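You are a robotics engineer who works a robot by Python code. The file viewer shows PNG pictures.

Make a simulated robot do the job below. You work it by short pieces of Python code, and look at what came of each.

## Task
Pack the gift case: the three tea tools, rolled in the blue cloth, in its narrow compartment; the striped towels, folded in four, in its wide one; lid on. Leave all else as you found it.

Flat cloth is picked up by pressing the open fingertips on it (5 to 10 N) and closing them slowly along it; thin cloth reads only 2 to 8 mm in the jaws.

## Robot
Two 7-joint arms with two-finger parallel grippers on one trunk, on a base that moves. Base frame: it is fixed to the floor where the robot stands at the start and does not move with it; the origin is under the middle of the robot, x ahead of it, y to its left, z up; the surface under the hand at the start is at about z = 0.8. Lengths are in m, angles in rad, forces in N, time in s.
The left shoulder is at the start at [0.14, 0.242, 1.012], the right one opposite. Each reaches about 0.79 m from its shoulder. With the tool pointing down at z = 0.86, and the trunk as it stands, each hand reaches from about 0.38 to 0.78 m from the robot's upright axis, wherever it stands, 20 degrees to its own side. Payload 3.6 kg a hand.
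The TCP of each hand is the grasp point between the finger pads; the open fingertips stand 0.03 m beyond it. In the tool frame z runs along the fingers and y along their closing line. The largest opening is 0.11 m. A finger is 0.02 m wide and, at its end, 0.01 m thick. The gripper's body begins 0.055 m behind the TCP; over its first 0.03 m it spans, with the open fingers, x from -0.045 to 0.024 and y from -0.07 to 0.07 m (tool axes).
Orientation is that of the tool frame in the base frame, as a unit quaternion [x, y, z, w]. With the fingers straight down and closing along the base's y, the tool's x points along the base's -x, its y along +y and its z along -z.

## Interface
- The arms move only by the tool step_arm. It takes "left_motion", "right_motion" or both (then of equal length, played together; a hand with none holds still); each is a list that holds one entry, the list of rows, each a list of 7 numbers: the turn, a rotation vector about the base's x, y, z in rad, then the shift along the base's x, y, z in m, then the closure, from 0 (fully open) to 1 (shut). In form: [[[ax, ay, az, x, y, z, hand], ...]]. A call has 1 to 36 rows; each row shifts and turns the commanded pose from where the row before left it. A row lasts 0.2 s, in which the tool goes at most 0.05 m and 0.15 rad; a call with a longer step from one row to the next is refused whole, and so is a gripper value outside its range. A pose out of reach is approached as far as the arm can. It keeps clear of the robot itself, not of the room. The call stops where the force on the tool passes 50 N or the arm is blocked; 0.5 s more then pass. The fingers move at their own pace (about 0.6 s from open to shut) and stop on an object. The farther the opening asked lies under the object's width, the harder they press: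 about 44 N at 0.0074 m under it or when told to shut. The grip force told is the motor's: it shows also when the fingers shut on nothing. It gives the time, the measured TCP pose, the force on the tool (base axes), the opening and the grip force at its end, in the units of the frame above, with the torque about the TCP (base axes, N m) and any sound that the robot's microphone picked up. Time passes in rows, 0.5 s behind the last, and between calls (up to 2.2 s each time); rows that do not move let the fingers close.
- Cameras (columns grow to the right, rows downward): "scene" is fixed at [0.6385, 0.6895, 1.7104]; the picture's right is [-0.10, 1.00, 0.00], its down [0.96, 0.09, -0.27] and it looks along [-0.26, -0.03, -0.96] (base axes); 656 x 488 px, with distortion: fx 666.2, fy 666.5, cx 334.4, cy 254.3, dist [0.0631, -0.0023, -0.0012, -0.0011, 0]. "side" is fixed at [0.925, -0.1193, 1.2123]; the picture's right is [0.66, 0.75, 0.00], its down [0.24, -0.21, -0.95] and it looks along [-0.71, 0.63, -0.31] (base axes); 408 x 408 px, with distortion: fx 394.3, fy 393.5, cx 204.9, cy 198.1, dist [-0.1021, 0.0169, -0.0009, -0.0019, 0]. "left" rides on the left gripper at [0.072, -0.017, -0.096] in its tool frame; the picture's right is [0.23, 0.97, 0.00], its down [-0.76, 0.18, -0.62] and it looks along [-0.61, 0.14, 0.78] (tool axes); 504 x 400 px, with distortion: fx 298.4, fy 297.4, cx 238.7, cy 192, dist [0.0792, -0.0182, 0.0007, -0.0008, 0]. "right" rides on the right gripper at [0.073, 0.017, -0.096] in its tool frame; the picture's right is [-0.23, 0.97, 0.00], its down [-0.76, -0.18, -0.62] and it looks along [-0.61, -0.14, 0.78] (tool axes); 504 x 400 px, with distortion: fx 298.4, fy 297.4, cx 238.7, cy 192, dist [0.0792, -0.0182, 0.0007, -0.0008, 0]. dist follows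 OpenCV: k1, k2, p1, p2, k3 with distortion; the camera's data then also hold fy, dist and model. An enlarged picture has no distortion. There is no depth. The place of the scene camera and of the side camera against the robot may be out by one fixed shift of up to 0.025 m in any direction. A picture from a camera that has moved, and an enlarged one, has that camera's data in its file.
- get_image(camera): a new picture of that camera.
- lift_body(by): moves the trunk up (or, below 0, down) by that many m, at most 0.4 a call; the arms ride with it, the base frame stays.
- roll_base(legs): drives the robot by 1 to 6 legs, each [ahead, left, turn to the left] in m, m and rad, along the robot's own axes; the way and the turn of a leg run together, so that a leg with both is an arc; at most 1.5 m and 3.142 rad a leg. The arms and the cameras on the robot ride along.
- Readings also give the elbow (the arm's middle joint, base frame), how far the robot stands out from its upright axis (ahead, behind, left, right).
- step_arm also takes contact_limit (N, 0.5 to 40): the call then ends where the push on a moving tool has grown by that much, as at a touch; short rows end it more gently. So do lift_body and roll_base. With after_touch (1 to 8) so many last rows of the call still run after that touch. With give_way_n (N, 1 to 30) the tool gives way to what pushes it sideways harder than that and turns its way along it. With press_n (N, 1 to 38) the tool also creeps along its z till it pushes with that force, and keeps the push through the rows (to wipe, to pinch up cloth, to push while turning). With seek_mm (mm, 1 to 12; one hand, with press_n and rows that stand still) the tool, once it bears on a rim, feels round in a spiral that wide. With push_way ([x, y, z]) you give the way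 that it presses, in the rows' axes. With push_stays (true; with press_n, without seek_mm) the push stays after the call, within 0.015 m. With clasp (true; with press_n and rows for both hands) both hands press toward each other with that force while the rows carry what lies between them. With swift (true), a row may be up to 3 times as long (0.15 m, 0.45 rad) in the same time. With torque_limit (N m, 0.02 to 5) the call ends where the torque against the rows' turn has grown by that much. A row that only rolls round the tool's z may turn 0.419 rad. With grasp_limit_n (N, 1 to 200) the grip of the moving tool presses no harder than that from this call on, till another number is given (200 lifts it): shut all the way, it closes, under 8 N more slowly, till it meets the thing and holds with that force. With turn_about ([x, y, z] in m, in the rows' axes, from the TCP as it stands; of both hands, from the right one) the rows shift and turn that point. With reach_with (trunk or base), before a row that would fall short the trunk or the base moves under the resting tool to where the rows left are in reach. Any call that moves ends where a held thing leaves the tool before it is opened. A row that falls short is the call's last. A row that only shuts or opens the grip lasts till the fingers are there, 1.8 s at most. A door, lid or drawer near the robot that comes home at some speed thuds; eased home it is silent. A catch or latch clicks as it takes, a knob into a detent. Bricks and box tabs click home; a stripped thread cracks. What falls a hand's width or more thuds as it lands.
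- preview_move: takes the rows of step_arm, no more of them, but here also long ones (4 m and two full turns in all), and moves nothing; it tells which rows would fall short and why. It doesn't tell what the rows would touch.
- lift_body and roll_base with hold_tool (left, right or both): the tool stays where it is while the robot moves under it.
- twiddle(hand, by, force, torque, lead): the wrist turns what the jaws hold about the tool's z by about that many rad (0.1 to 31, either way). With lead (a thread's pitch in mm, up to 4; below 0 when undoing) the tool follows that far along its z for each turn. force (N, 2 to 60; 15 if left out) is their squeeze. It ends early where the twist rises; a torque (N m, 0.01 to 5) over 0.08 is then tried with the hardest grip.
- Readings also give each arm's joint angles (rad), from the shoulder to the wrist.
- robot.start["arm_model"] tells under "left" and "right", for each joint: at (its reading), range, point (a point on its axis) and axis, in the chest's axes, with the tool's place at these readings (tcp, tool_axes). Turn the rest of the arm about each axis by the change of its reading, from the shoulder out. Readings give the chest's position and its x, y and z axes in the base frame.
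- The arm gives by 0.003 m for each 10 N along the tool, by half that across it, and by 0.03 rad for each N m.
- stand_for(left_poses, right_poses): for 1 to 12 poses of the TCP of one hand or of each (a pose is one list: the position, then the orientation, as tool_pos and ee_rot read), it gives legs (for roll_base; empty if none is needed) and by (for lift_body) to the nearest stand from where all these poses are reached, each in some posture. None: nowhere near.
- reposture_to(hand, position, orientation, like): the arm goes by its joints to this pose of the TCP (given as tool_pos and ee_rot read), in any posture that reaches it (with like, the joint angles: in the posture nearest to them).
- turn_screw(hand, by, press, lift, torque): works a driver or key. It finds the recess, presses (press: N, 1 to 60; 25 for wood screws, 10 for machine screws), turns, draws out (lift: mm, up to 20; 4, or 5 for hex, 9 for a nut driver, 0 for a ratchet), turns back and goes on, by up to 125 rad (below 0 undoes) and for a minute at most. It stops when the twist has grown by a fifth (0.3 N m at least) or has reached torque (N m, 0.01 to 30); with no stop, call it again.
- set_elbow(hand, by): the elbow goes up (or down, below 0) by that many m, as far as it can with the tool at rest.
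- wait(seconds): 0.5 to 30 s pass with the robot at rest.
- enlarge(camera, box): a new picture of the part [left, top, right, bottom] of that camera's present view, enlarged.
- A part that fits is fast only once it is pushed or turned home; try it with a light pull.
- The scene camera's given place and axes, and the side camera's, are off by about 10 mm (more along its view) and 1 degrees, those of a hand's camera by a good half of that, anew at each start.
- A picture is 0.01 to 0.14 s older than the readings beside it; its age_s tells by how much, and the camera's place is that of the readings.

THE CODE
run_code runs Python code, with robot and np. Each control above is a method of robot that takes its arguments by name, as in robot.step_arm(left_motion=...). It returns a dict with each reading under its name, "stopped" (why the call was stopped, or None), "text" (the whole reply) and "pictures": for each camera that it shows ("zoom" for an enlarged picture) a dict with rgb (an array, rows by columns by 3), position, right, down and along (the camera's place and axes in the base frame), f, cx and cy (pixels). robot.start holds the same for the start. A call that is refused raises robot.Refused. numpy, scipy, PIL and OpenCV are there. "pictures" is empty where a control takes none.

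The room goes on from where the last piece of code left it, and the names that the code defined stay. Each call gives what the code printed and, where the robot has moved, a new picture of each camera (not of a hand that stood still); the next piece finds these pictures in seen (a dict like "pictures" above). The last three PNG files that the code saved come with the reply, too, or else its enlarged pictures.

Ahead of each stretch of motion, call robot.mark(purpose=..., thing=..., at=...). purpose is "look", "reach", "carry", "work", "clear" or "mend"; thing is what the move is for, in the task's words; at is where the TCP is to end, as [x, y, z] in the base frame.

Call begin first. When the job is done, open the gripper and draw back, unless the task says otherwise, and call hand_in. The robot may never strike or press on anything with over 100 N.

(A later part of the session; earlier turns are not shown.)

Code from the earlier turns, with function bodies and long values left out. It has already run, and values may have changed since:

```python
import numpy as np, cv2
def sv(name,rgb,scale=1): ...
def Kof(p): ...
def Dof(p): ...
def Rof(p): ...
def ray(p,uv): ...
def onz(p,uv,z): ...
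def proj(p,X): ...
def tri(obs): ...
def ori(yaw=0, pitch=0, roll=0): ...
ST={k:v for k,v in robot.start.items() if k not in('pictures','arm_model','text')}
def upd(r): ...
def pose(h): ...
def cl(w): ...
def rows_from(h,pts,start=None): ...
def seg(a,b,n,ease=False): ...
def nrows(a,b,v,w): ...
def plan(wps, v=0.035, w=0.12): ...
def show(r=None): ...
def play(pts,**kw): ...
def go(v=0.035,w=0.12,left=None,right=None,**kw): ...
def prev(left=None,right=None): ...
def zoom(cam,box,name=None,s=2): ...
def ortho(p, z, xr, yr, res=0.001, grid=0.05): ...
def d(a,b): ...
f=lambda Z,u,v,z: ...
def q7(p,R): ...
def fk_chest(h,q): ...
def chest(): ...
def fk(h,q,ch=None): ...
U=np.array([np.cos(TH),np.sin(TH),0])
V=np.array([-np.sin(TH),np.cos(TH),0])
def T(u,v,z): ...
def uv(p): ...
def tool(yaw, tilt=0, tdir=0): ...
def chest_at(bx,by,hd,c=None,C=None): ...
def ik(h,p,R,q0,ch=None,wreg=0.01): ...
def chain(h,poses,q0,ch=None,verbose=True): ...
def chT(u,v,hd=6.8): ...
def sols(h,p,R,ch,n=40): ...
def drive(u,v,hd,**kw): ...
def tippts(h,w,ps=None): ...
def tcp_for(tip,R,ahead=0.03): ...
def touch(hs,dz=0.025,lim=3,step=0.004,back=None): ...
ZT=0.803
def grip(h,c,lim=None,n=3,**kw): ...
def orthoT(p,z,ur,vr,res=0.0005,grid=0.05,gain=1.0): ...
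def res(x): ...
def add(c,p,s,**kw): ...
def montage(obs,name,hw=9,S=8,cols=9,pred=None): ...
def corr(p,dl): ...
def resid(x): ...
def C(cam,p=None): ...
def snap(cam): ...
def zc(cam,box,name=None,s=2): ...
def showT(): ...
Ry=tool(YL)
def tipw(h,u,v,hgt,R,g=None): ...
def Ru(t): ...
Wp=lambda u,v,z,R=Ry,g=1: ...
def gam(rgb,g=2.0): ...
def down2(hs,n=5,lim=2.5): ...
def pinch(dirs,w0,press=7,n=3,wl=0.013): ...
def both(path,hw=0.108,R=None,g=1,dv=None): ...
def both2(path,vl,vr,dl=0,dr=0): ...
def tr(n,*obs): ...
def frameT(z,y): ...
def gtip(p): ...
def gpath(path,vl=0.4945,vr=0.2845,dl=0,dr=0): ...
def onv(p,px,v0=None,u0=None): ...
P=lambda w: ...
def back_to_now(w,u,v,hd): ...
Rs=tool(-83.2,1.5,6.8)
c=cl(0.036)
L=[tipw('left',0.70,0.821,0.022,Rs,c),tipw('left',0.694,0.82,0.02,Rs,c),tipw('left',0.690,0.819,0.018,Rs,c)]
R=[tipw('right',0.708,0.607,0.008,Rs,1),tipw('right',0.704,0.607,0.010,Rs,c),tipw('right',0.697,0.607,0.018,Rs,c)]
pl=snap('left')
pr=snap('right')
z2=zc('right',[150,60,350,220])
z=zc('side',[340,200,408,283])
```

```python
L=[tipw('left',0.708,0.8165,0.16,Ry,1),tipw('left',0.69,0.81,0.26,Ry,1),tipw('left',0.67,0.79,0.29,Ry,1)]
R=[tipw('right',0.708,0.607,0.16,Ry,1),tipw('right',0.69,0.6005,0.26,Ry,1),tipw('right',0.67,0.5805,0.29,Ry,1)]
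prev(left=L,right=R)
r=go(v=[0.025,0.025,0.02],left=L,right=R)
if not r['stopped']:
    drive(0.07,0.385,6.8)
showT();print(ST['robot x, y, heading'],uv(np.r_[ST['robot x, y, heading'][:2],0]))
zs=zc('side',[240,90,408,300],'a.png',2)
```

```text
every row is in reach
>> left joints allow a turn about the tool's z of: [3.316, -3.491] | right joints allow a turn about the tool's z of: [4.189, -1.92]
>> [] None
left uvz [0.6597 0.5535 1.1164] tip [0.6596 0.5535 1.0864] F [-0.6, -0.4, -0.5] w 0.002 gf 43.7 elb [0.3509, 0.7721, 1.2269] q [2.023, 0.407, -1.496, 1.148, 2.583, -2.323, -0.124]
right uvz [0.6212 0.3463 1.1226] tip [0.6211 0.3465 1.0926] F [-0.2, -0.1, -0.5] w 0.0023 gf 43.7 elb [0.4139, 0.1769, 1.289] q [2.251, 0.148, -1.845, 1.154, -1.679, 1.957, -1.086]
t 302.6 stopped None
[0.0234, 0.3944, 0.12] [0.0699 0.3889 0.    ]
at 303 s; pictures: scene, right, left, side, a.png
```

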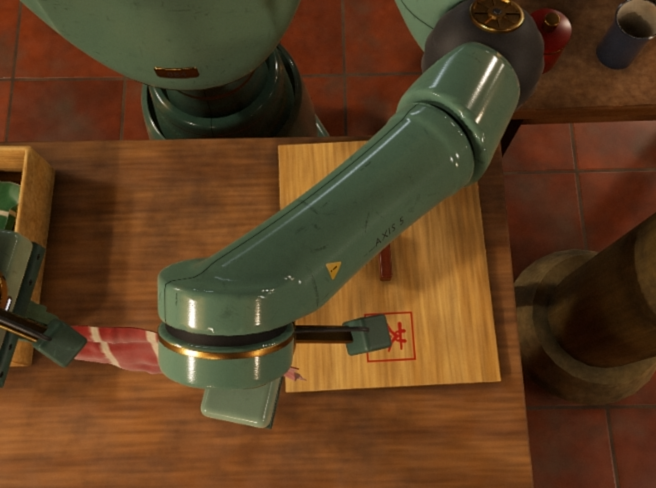

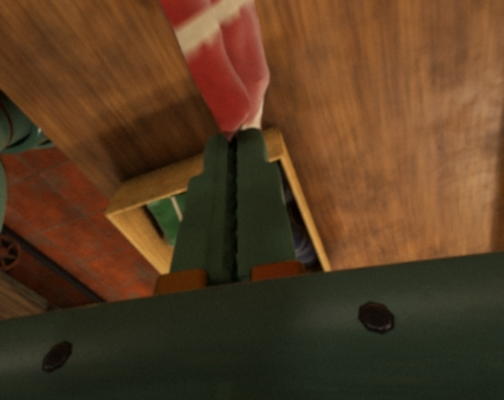

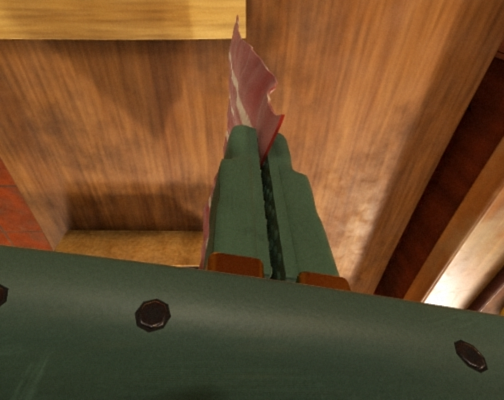

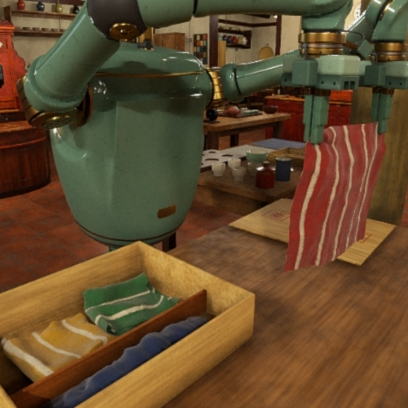

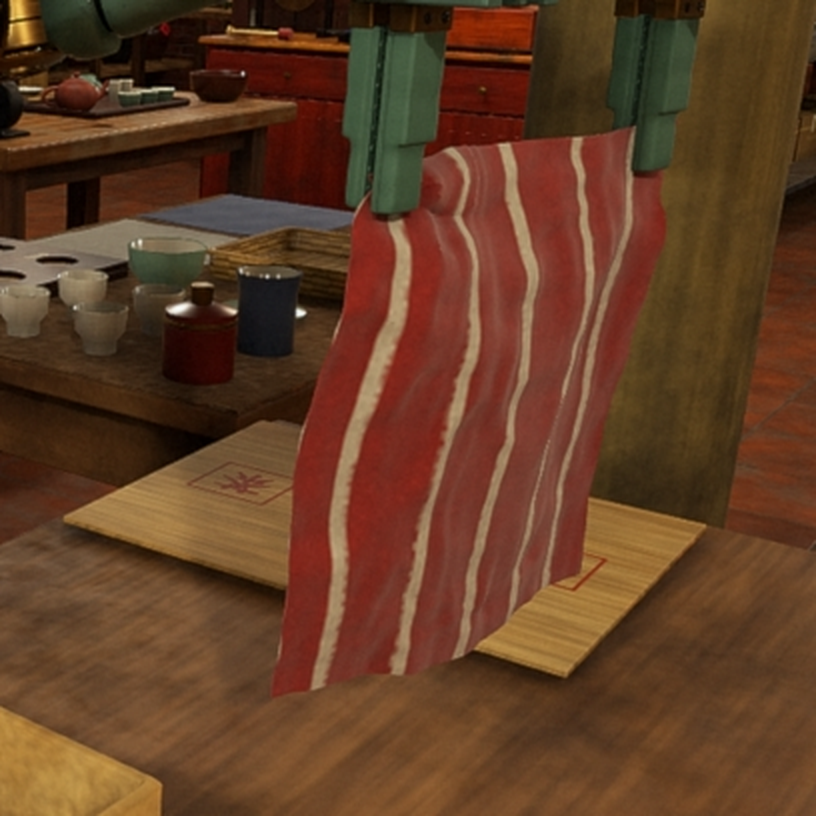

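```python
pl=snap('left')
tr('BL',(zs,(581,572),2),(pl,(238,15),1))
print(onv(zs,np.array((273,697))/2,v0=0.325),onv(zs,np.array((273,697))/2,u0=0.615))
print(onv(zs,np.array((633,127))/2,v0=0.543),onv(zs,np.array((650,170))/2,v0=0.55))
def rpath(path,vl=0.4925,vr=0.2825,dl=0,dr=0):
    return dict(left=[tipw('left',u+dl,vl,h,Ry,g) for u,h,g in path],right=[tipw('right',u+dr,vr,h,Ry,g) for u,h,g in path])
path=[(0.62,0.265,1),(0.617,0.24,1),(0.592,0.215,1),(0.462,0.103,1)]
prev(**rpath(path))
```

```text
BL [0.6539 0.5684 0.8632] [0.0011 0.0011]
[0.6028 0.325  0.8632] [0.615  0.3034 0.8767]
[0.6566 0.543  1.1157] [0.6656 0.55   1.0944]
every row is in reach
at 304 s; pictures: scene, side
```

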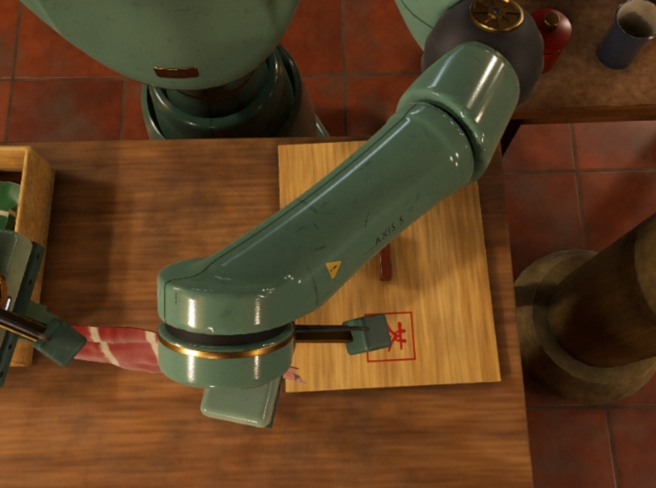

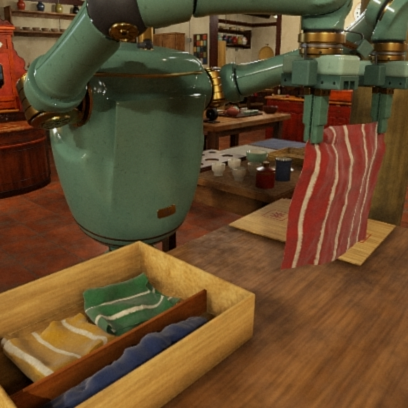

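```python
path=[(0.622,0.258,1),(0.617,0.232,1),(0.592,0.207,1),(0.462,0.096,1)]
g=rpath(path)
robot.mark(purpose='work',thing='red striped towel',at=list(map(float,g['right'][-1][0])))
go(v=[0.02,0.015,0.018,0.02],**g)
showT()
ps=snap('scene');pl=snap('left')
sv('a.png',orthoT(ps,ZT+0.002,(0.40,0.68),(0.22,0.56),0.0004,0.02,1.3))
zc('side',[180,170,360,330],'b.png',2)
```

```text
>> left joints allow a turn about the tool's z of: [4.014, -2.967] | right joints allow a turn about the tool's z of: [4.014, -2.618]
left uvz [0.4621 0.4921 0.9241] tip [0.4622 0.4921 0.8941] F [-0.4, -0.4, -0.7] w 0.002 gf 44.4 elb [0.3331, 0.8239, 1.1399] q [1.744, 0.593, -1.67, 2.149, 2.063, -1.792, 0.543]
right uvz [0.4617 0.2823 0.9303] tip [0.4616 0.2823 0.9003] F [0.0, 0.3, -0.4] w 0.0023 gf 43.7 elb [0.4248, 0.056, 1.1981] q [1.972, 0.552, -1.895, 2.149, -1.977, 1.543, -0.463]
t 307.7 stopped None
at 308 s; pictures: scene, right, left, side, a.png, b.png
```

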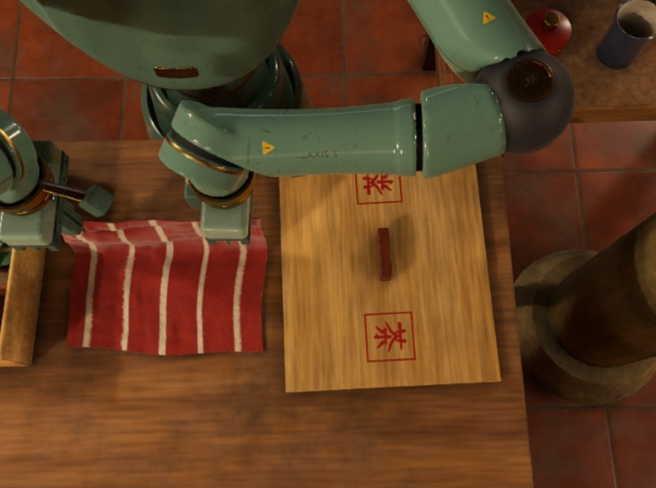

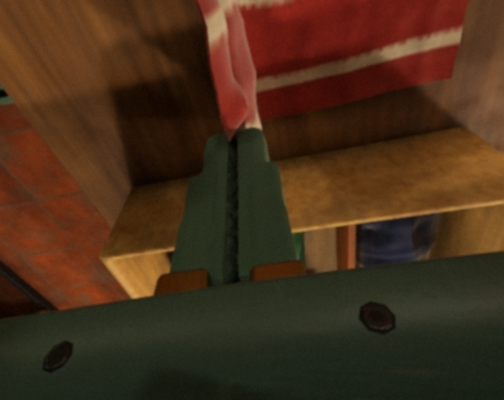

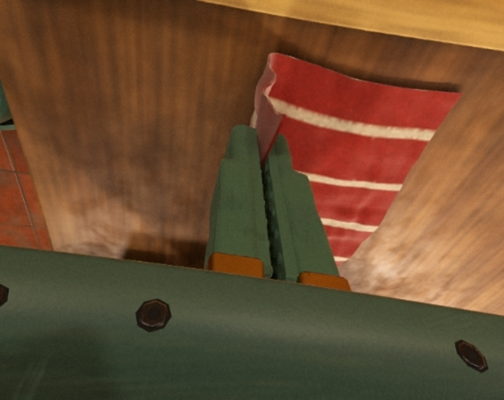

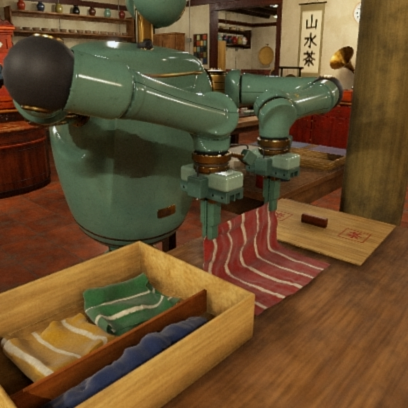

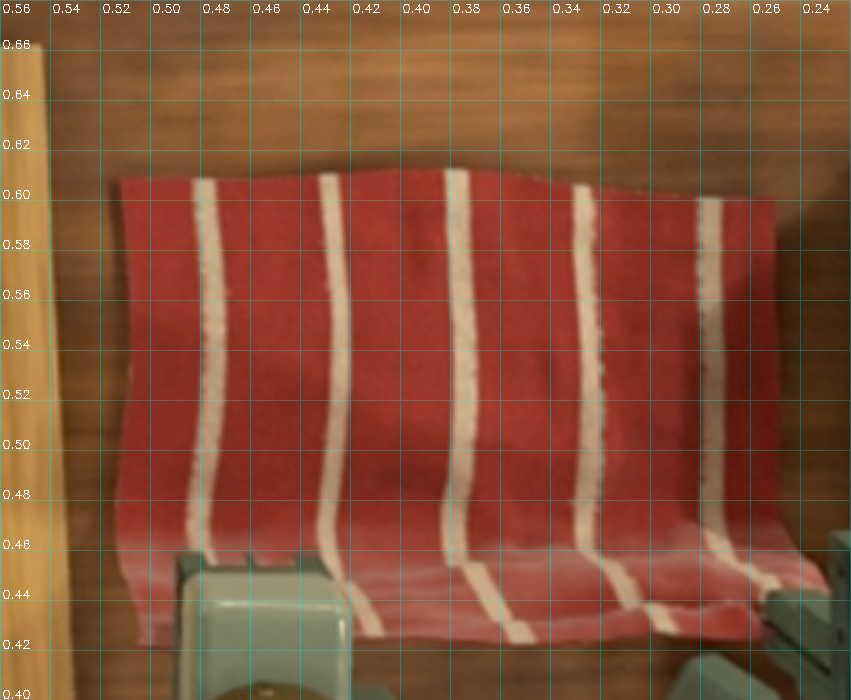

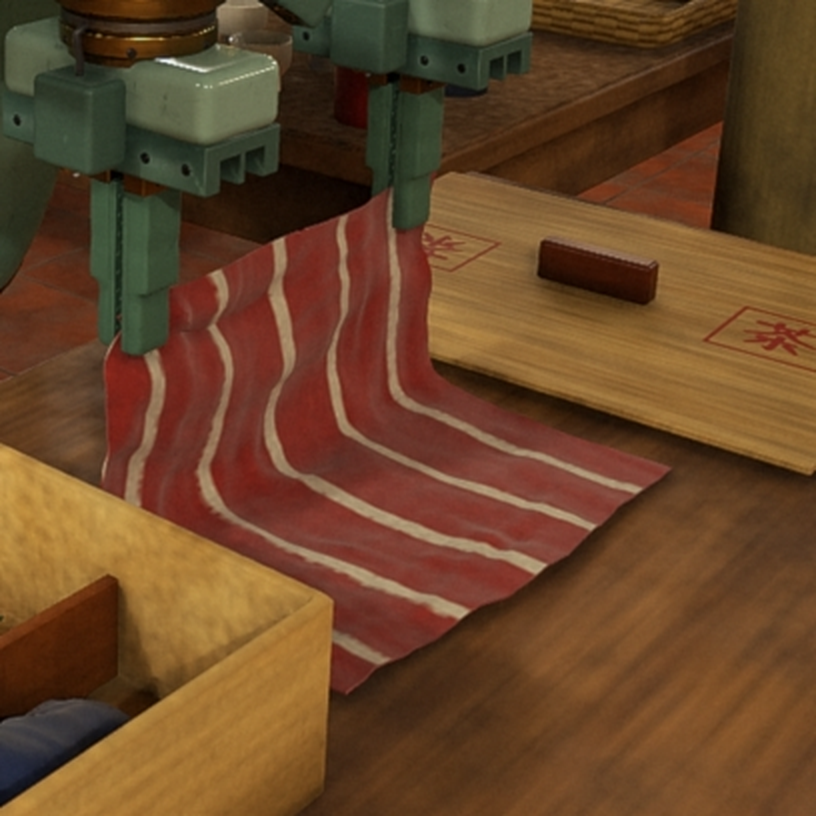

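```python
pr=snap('right')
a=uv(onz(pl,(460,92),ZT+0.002));b=uv(onz(pr,(452,78),ZT+0.002));print(a,b)
ul=min(max(a[0],0.605),0.618)-0.037;ur=min(max(b[0],0.597),0.608)-0.038;print(ul,ur)
um=(ul+ur)/2
path=[(0.49,0.092,1),(0.53,0.070,1),(um-0.014,0.040,1),(um,0.010,1)]
g=rpath(path,vl=0.492,vr=0.279,dl=ul-um,dr=ur-um)
robot.mark(purpose='work',thing='red striped towel',at=list(map(float,g['right'][-1][0])))
go(v=0.018,**g)
showT()
ps=snap('scene');pl=snap('left');pr=snap('right')
sv('a.png',orthoT(ps,ZT+0.005,(0.42,0.66),(0.22,0.56),0.0004,0.02,1.3))
z=zc('left',[130,50,430,250]);z2=zc('right',[100,30,400,230]);sv('b.png',np.hstack([gam(z['rgb'],1.3),gam(z2['rgb'],1.5)]),1.4)
zc('side',[190,200,350,330],'c.png',2)
```

```text
[0.6082 0.5147 0.805 ] [0.6075 0.2497 0.805 ]
0.5711873389413883 0.5695328263015705
>> left joints allow a turn about the tool's z of: [3.142, -2.967] | right joints allow a turn about the tool's z of: [4.189, -2.269]
left uvz [0.5709 0.4915 0.8386] tip [0.5709 0.4915 0.8086] F [-0.6, -0.3, 1.9] w 0.002 gf 44.1 elb [0.345, 0.79, 1.0749] q [1.511, 0.468, -1.613, 1.628, 1.873, -1.726, 0.143]
right uvz [0.569  0.2788 0.8445] tip [0.5691 0.2788 0.8145] F [0.1, 0.3, -0.3] w 0.0023 gf 44.0 elb [0.44, 0.0911, 1.143] q [1.782, 0.433, -1.967, 1.653, -1.981, 1.4, -0.75]
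t 310.4 stopped None
at 310 s; pictures: scene, right, left, side, a.png, b.png, c.png
```

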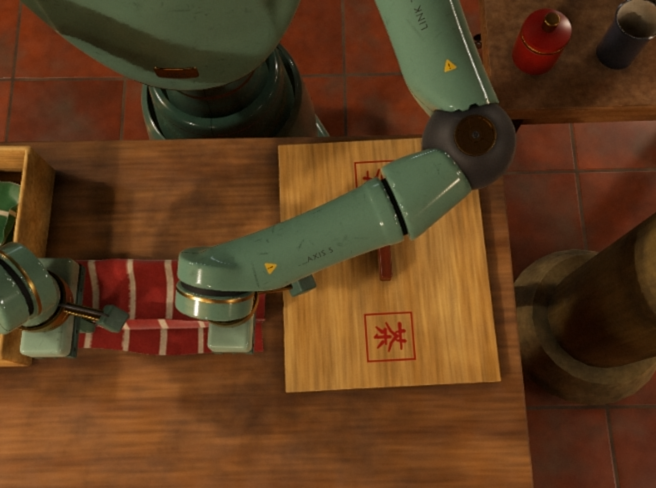

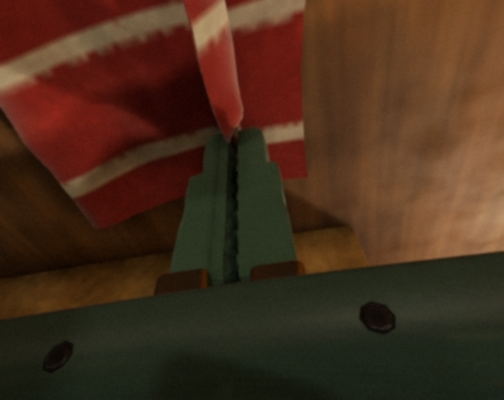

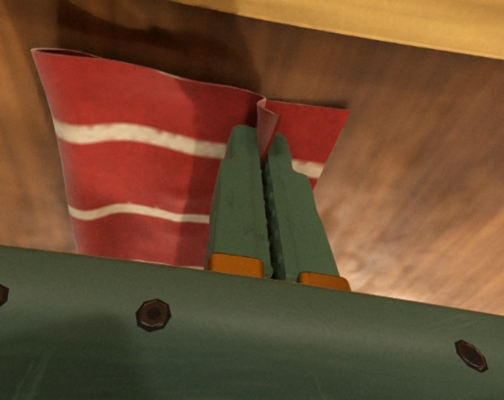

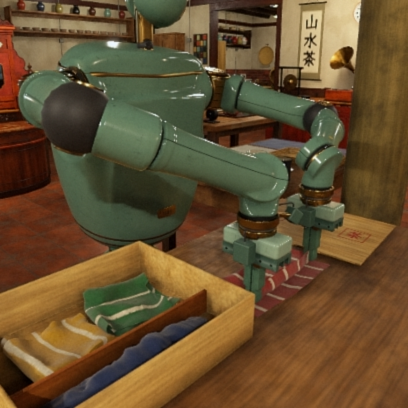

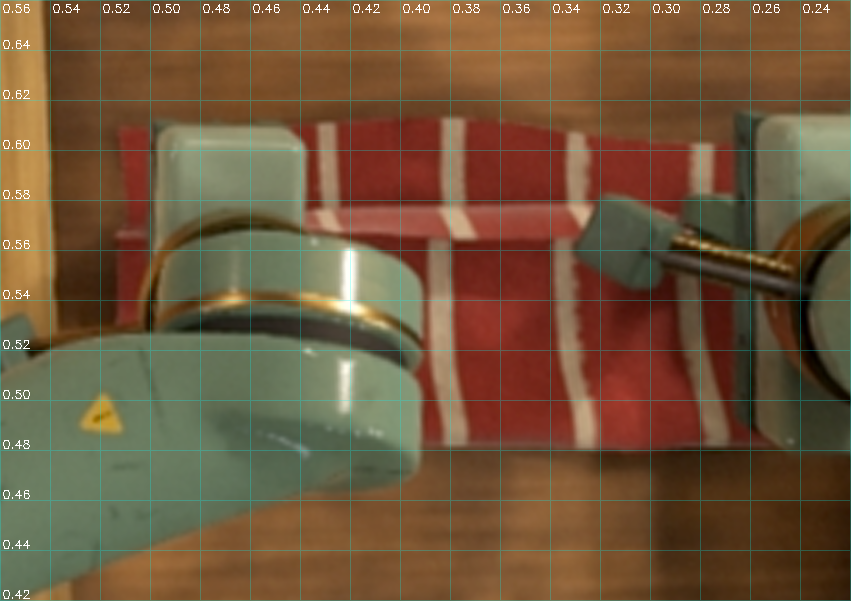

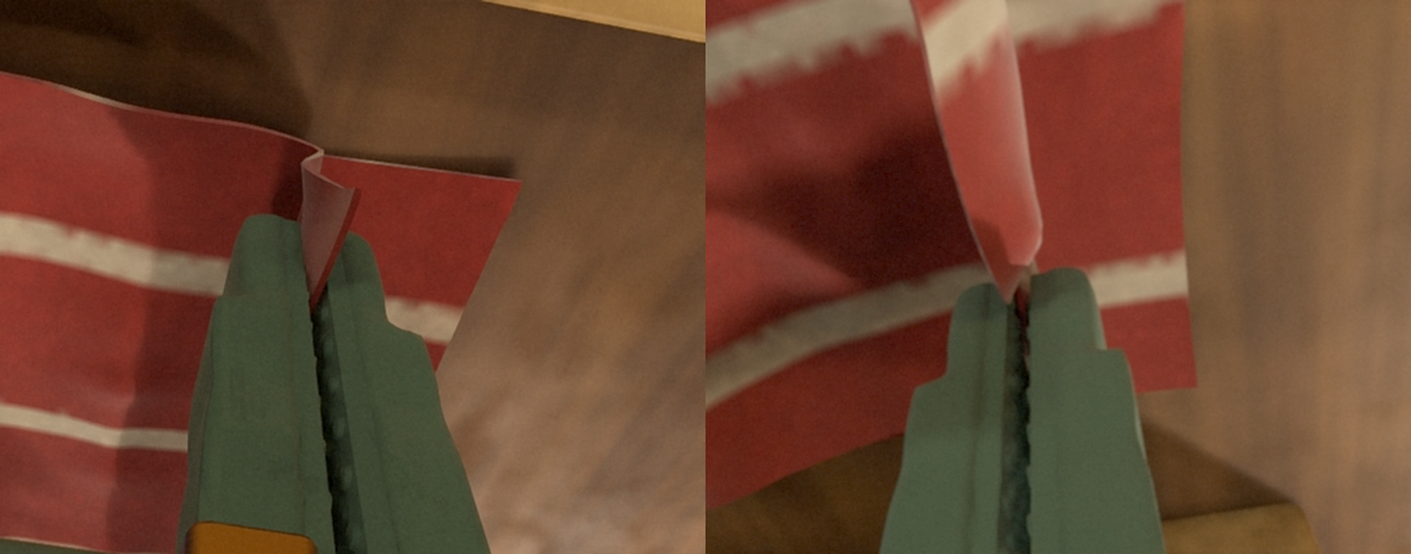

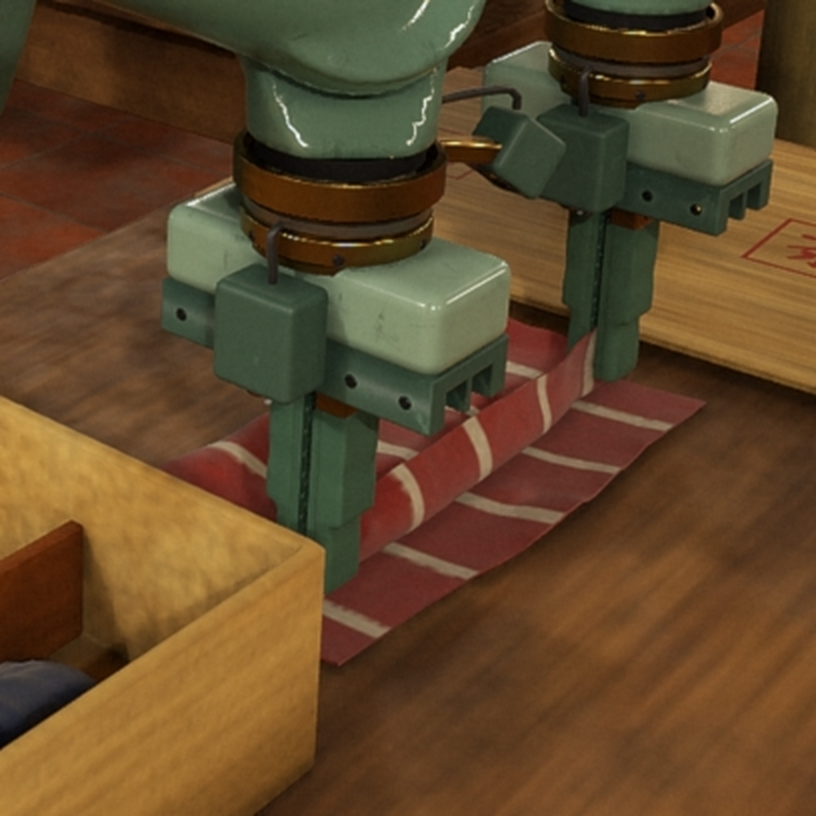

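```python
c=cl(0.024)
path=[(um+0.002,0.009,c),(um+0.005,0.009,c),(um+0.048,0.008,c),(um+0.056,0.04,c)]
g=rpath(path,vl=0.492,vr=0.279,dl=ul-um,dr=ur-um)
robot.mark(purpose='clear',thing='red striped towel',at=list(map(float,g['right'][-1][0])))
go(v=[0.002,0.002,0.012,0.02],**g)
showT()
ps=snap('scene');pl=snap('left');pr=snap('right')
sv('a.png',orthoT(ps,ZT+0.005,(0.42,0.66),(0.22,0.56),0.0004,0.02,1.3))
sv('b.png',orthoT(pl,ZT+0.003,(0.46,0.64),(0.42,0.56),0.00025,0.01,1.3))
zc('side',[190,200,350,330],'c.png',2)
```

```text
>> left joints allow a turn about the tool's z of: [3.142, -3.491] | right joints allow a turn about the tool's z of: [4.363, -1.92]
left uvz [0.6275 0.4915 0.8669] tip [0.6275 0.4915 0.8369] F [-0.5, -0.1, -0.4] w 0.0246 gf 0.1 elb [0.3612, 0.7649, 1.0891] q [1.562, 0.38, -1.559, 1.375, 1.963, -1.785, -0.01]
right uvz [0.6263 0.2791 0.8727] tip [0.6263 0.2791 0.8427] F [-0.6, -0.2, -0.5] w 0.0246 gf 0.0 elb [0.4449, 0.1161, 1.1538] q [1.817, 0.354, -1.941, 1.398, -1.874, 1.466, -0.979]
t 312.9 stopped None
at 313 s; pictures: scene, right, left, side, a.png, b.png, c.png
```

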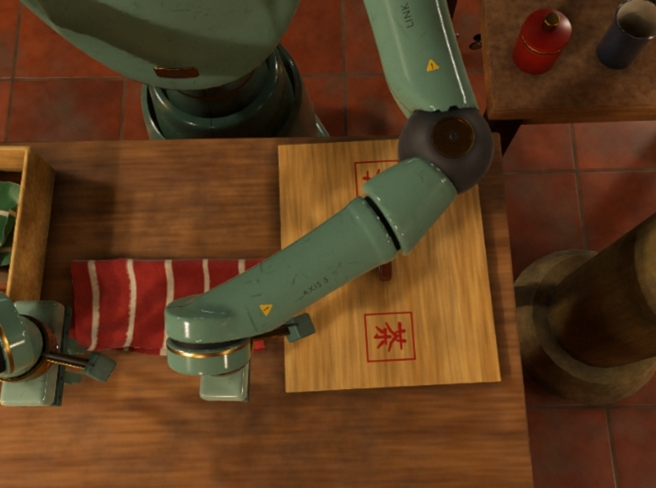

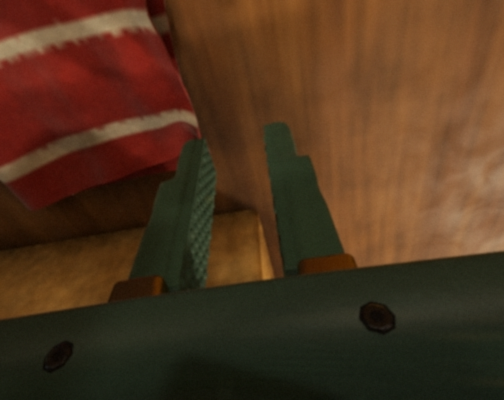

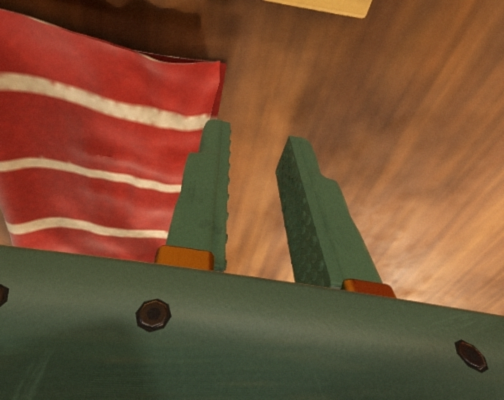

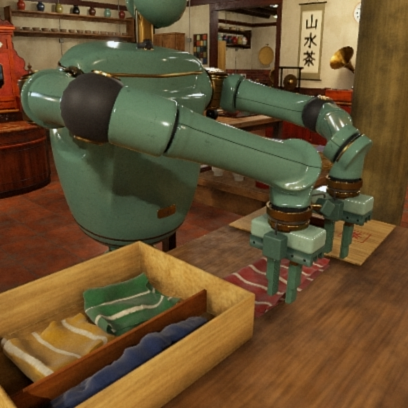

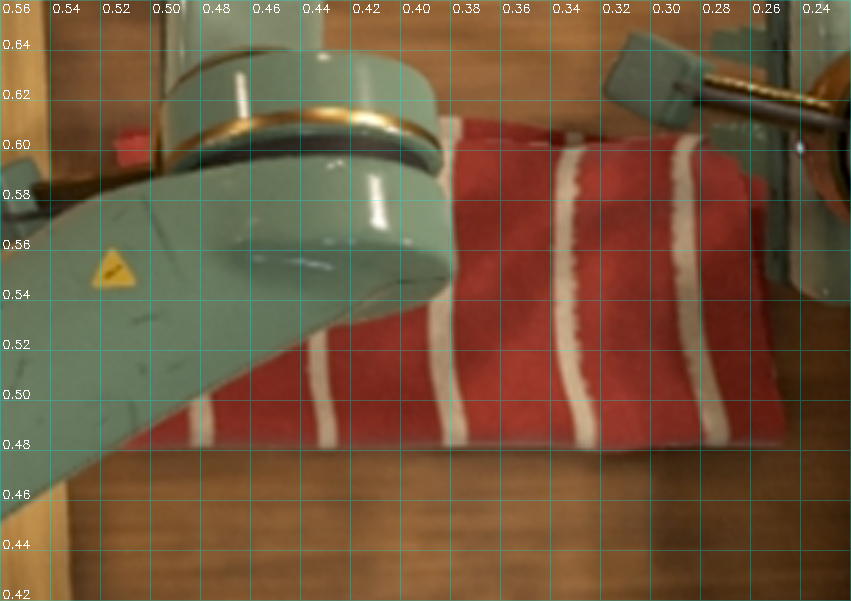

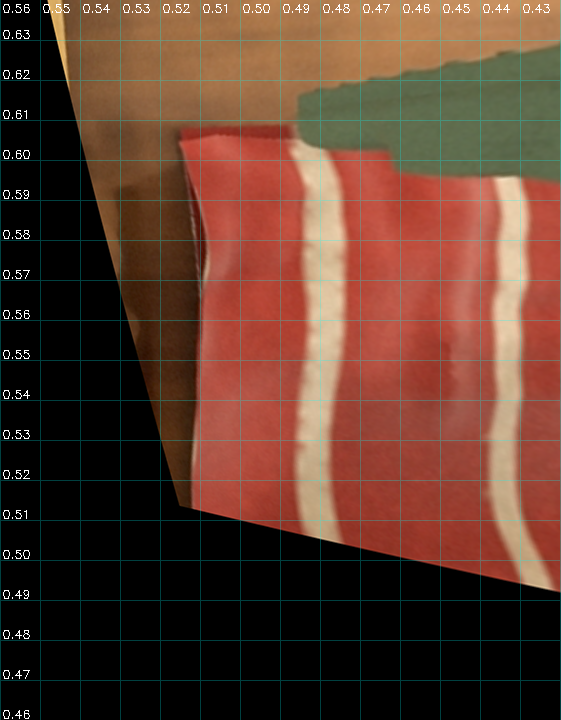

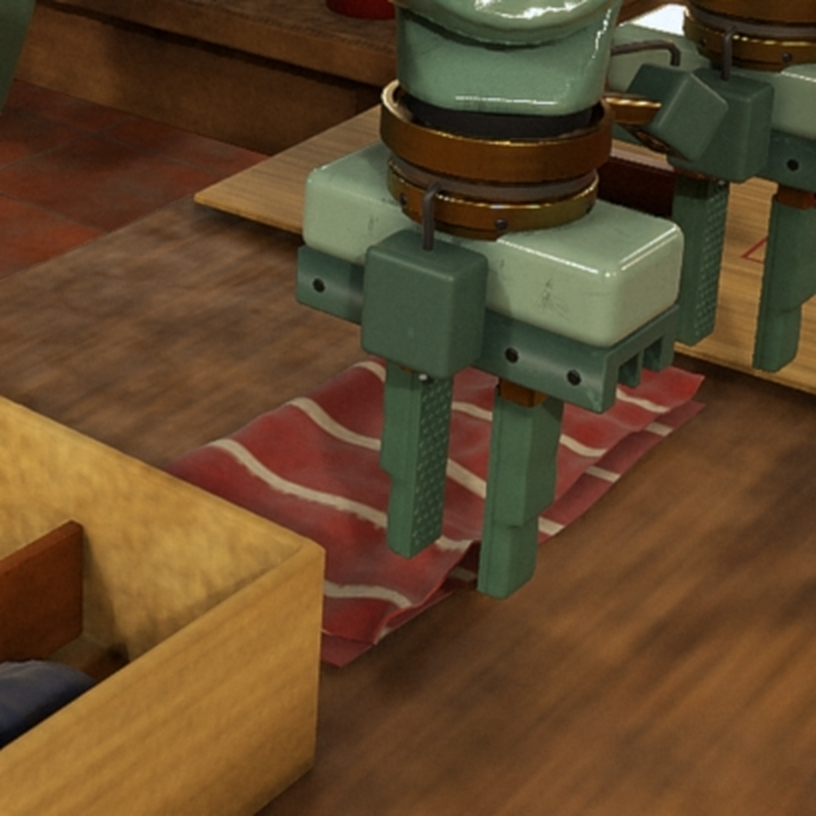

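```python
Re3=tool(-173.2,3,-83.2)
L=[tipw('left',0.60,0.58,0.09,Ry,cl(0.03)),tipw('left',0.54,0.72,0.14,Ry,cl(0.03)),tipw('left',0.52,0.75,0.14,Ry,cl(0.03))]
R=[tipw('right',0.605,0.32,0.06,tool(-115),cl(0.04)),tipw('right',0.555,0.46,0.055,tool(-165),cl(0.04)),tipw('right',0.542,0.4935,0.033,Re3,cl(0.04))]
prev(left=L,right=R)
robot.mark(purpose='reach',thing='red striped towel',at=list(map(float,tipw('right',0.542,0.4935,0.0,Re3)[0])))
go(v=[0.03,0.03,0.02],w=0.14,left=L,right=R)
showT()
pr=snap('right')
sv('a.png',orthoT(pr,ZT+0.002,(0.46,0.62),(0.44,0.58),0.0002,0.01,1.3))
```

```text
every row is in reach
>> left joints allow a turn about the tool's z of: [3.316, -3.316] | right joints allow a turn about the tool's z of: [2.443, -3.84]
left uvz [0.5201 0.7503 0.9683] tip [0.5202 0.7502 0.9383] F [-0.4, 0.2, 0.0] w 0.0285 gf 0.0 elb [0.1709, 0.9419, 1.143] q [1.712, 1.246, -1.48, 1.953, 2.227, -1.979, -0.216]
right uvz [0.541  0.4954 0.8668] tip [0.5409 0.4939 0.8368] F [-0.3, -0.2, -0.5] w 0.0406 gf 0.0 elb [0.421, 0.2881, 1.12] q [1.691, -0.204, -1.803, 1.147, -2.051, 1.669, 0.848]
t 316.1 stopped None
at 316 s; pictures: scene, right, left, side, a.png
```

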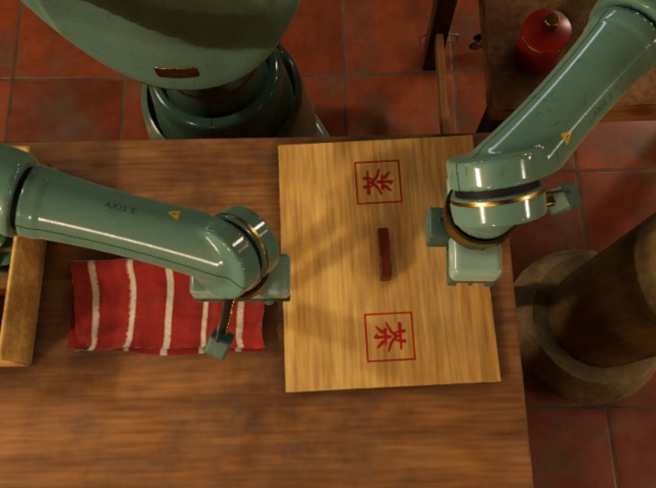

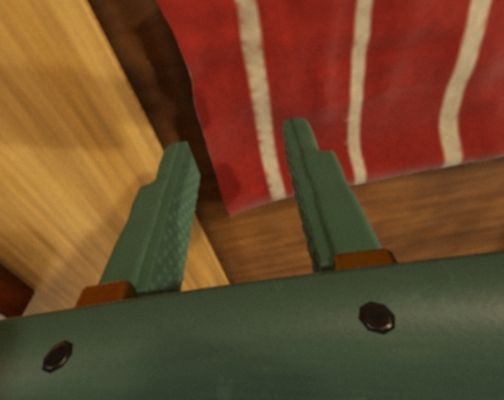

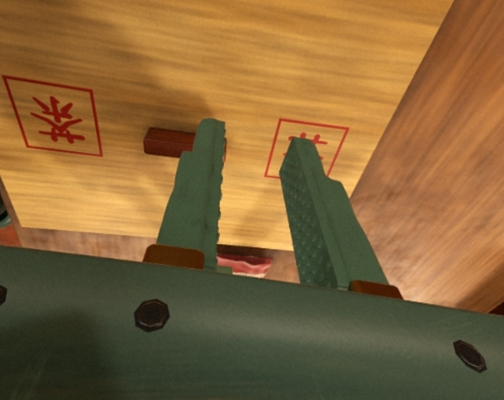

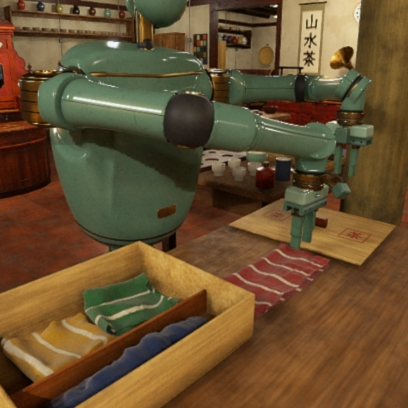

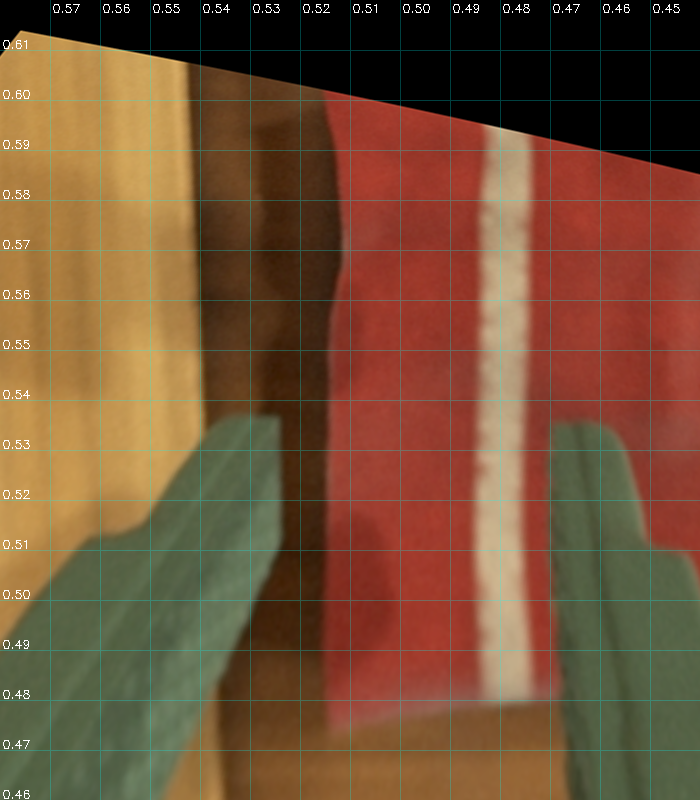

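```python
go(v=0.015,right=[tipw('right',0.542,0.4965,0.008,Re3,cl(0.04))])
down2(['right'],n=6)
pinch({'right':-V},0.04,press=8,n=4,wl=0.016)
showT()
Rc6=tool(-173.2)
if ST['right_grip_width']>0.003:
    robot.mark(purpose='carry',thing='red striped towel',at=list(map(float,Wp(0.45,-0.10,1.07,Rc6)[0])))
    go(v=[0.01,0.02],right=[tipw('right',0.542,0.476,0.015,Re3,1),tipw('right',0.542,0.45,0.07,Rc6,1)])
    showT()
z=zc('right',[120,30,380,240]);sv('a.png',gam(z['rgb'],1.6),1.6)
zc('side',[200,200,340,320],'b.png',2)
```

```text
>> right joints allow a turn about the tool's z of: [2.443, -3.84]
touch
pinch {'right': (0.0051, 5.7, 8.3)} None
left uvz [0.5197 0.7502 0.9685] tip [0.5199 0.7502 0.9385] F [-0.5, -0.2, -0.6] w 0.0285 gf 0.0 elb [0.1709, 0.9419, 1.143] q [1.714, 1.244, -1.48, 1.951, 2.227, -1.981, -0.215]
right uvz [0.5423 0.4809 0.8341] tip [0.5424 0.4795 0.8041] F [-0.9, 1.1, 8.3] w 0.0051 gf 5.7 elb [0.4231, 0.2771, 1.102] q [1.634, -0.169, -1.836, 1.166, -2.08, 1.606, 0.873]
t 320.8 stopped None
>> right joints allow a turn about the tool's z of: [2.443, -3.84]
left uvz [0.5202 0.7502 0.9682] tip [0.5203 0.7502 0.9382] F [-0.4, -0.1, -0.7] w 0.0285 gf 0.1 elb [0.1709, 0.9419, 1.143] q [1.714, 1.244, -1.48, 1.951, 2.227, -1.981, -0.215]
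right uvz [0.542  0.4487 0.9006] tip [0.542  0.4484 0.8706] F [-0.3, 0.6, -0.7] w 0.0031 gf 44.0 elb [0.441, 0.23, 1.144] q [1.765, -0.007, -1.763, 1.4, -2.032, 1.667, 0.902]
t 322.4 stopped None
at 323 s; pictures: scene, right, side, a.png, b.png
```

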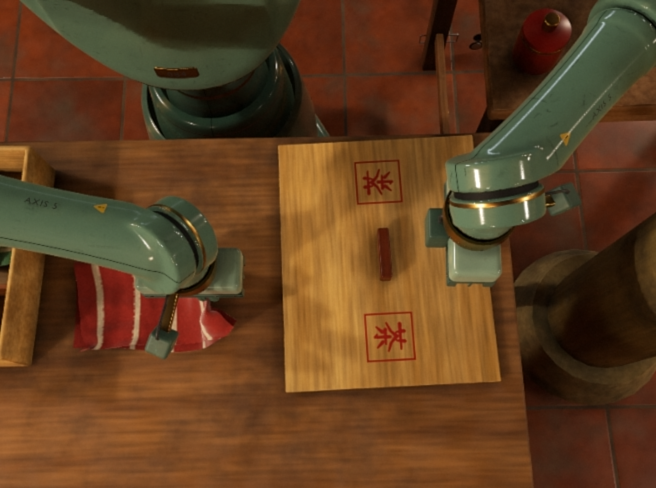

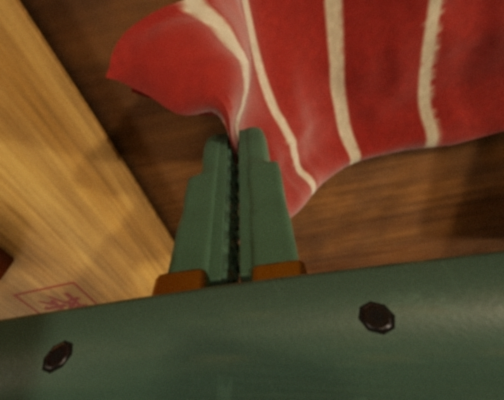

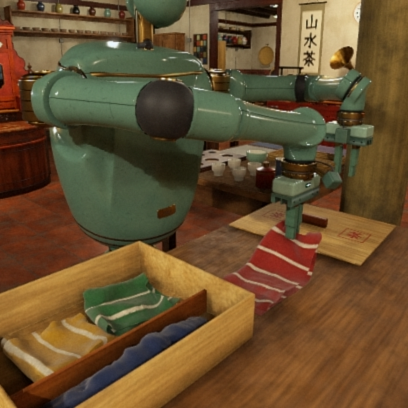

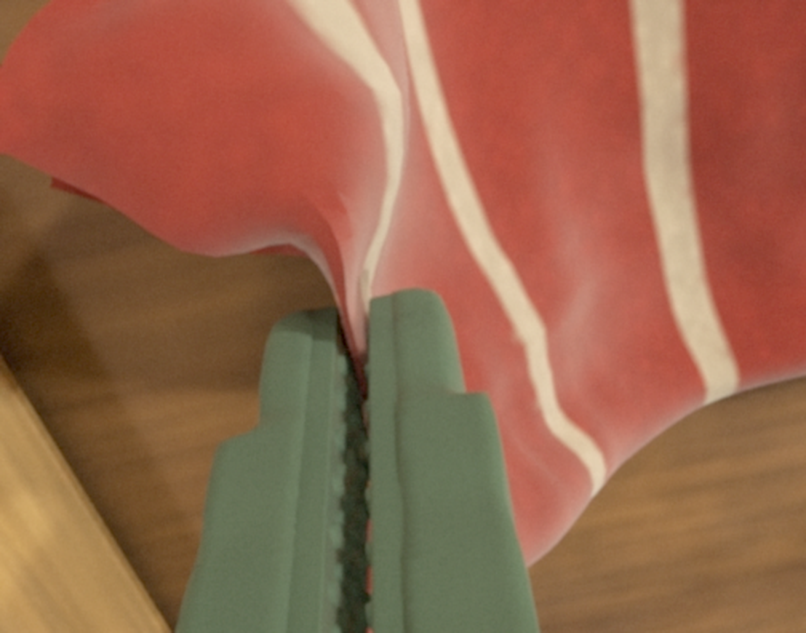

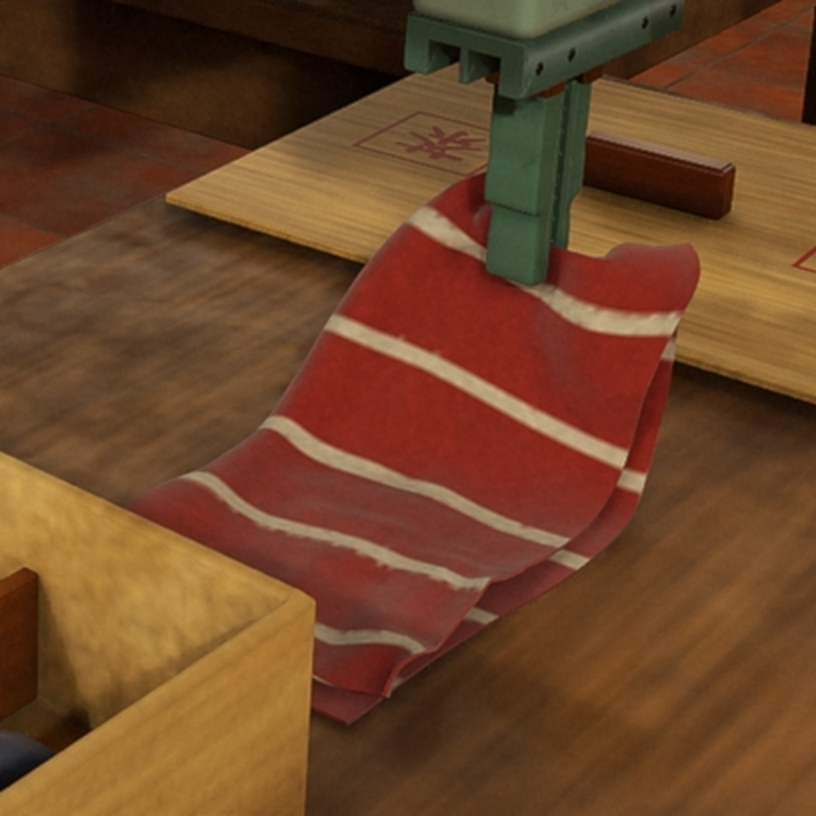

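```python
R=[Wp(0.535,0.35,1.02,Rc6),Wp(0.50,0.28,1.14,Rc6),Wp(0.45,0.10,1.14,Rc6),Wp(0.44,-0.05,1.12,Rc6)]
prev(right=R)
go(v=[0.025,0.025,0.025,0.02],right=R)
showT()
zs=zc('side',[0,80,200,400],'a.png',2)
pr=snap('right');sv('b.png',gam(pr['rgb'],1.5),1.8)
```

```text
every row is in reach
>> right joints allow a turn about the tool's z of: [3.665, -2.443]
left uvz [0.5202 0.7501 0.9682] tip [0.5203 0.7501 0.9382] F [-0.5, 0.1, -0.5] w 0.0285 gf 0.2 elb [0.1709, 0.9419, 1.143] q [1.714, 1.244, -1.48, 1.951, 2.227, -1.981, -0.215]
right uvz [ 0.4411 -0.0512  1.15  ] tip [ 0.4411 -0.0511  1.12  ] F [0.2, 0.3, -0.3] w 0.0031 gf 44.3 elb [0.2219, -0.1319, 1.2109] q [2.847, 1.388, -2.131, 1.892, -2.344, 2.672, -0.595]
t 329.0 stopped None
at 329 s; pictures: scene, right, side, a.png, b.png
```

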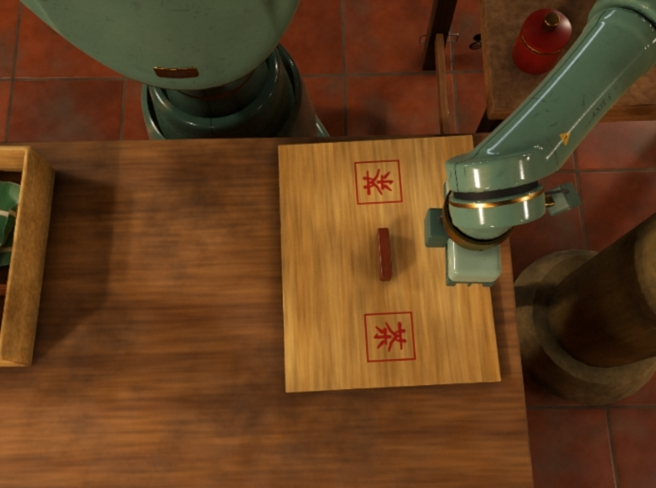

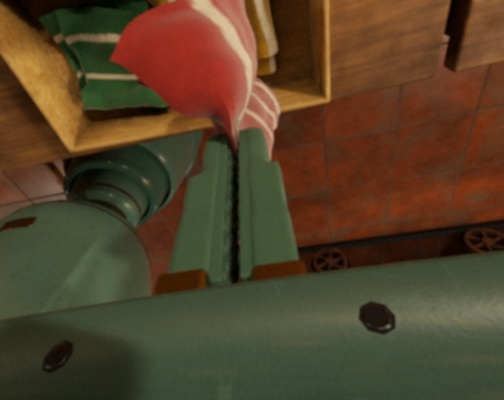

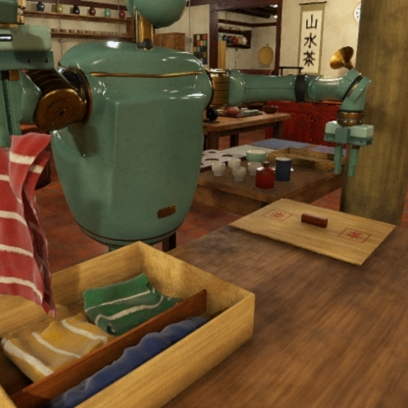

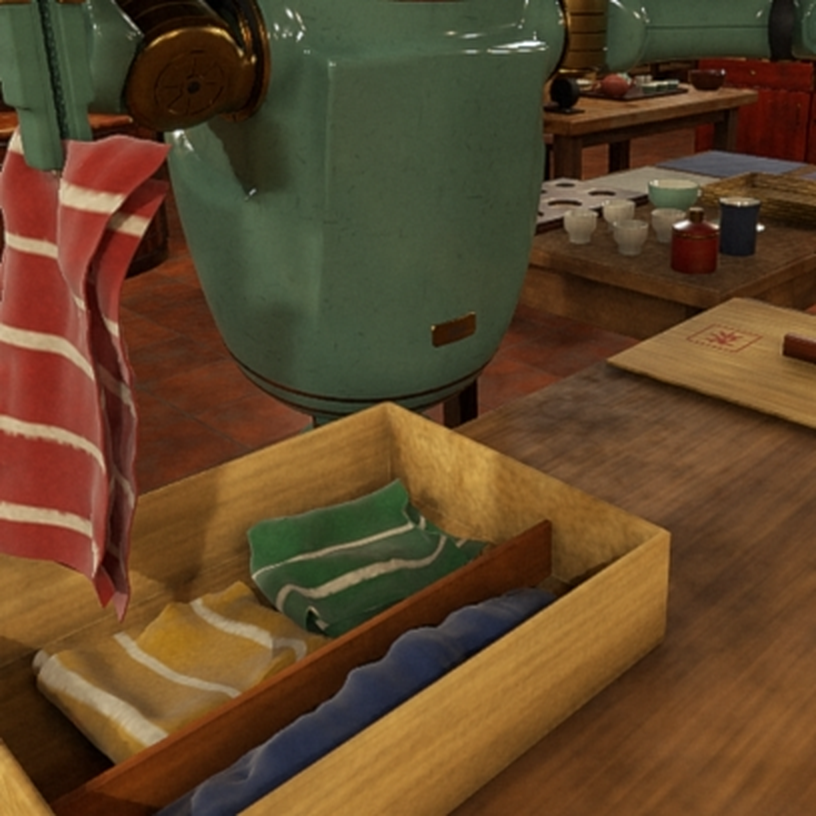

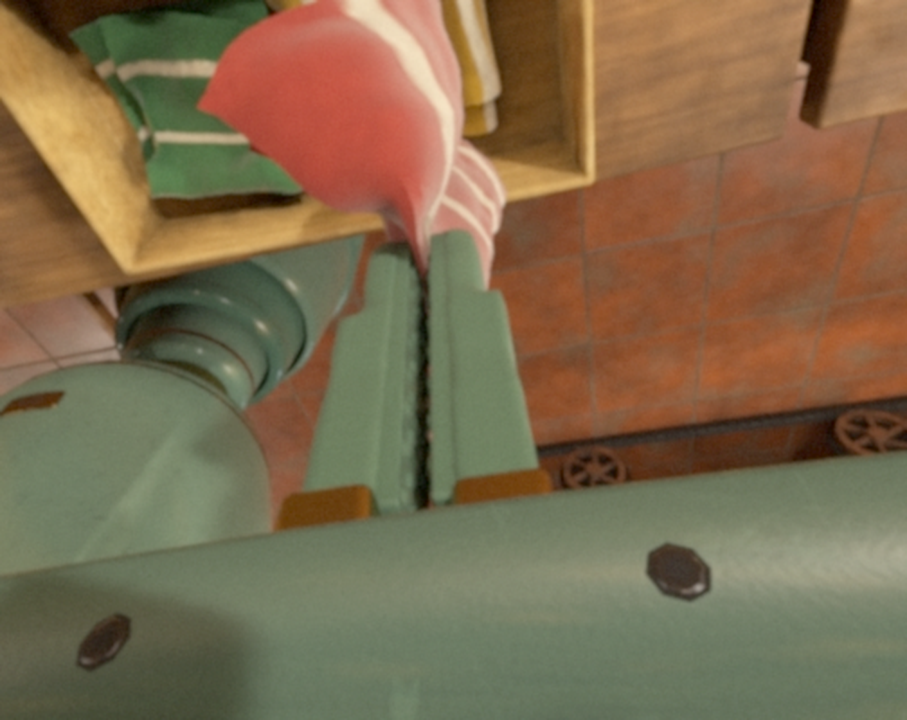

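```python
for v0 in(-0.04,-0.05,-0.06,-0.07): print(onv(zs,np.array((122,620))/2,v0=v0),onv(zs,np.array((0,552))/2,v0=v0))
for px in((465,140),(497,185),(502,215),(490,260)):
    print(px,uv(onz(pr,np.array(px)/1.8,0.89)))
z=zc('right',[200,0,320,170]);sv('a.png',gam(z['rgb'],1.4),2)
```

```text
[ 0.3869 -0.04    0.831 ] [ 0.1579 -0.04    0.7767]
[ 0.4147 -0.05    0.8509] [ 0.1977 -0.05    0.7995]
[ 0.4425 -0.06    0.8708] [ 0.2375 -0.06    0.8223]
[ 0.4702 -0.07    0.8908] [ 0.2773 -0.07    0.845 ]
(465, 140) [ 0.3958 -0.0647  0.89  ]
(497, 185) [ 0.3621 -0.0804  0.89  ]
(502, 215) [ 0.3399 -0.0808  0.89  ]
(490, 260) [ 0.3065 -0.0673  0.89  ]
at 331 s; pictures: a.png
```

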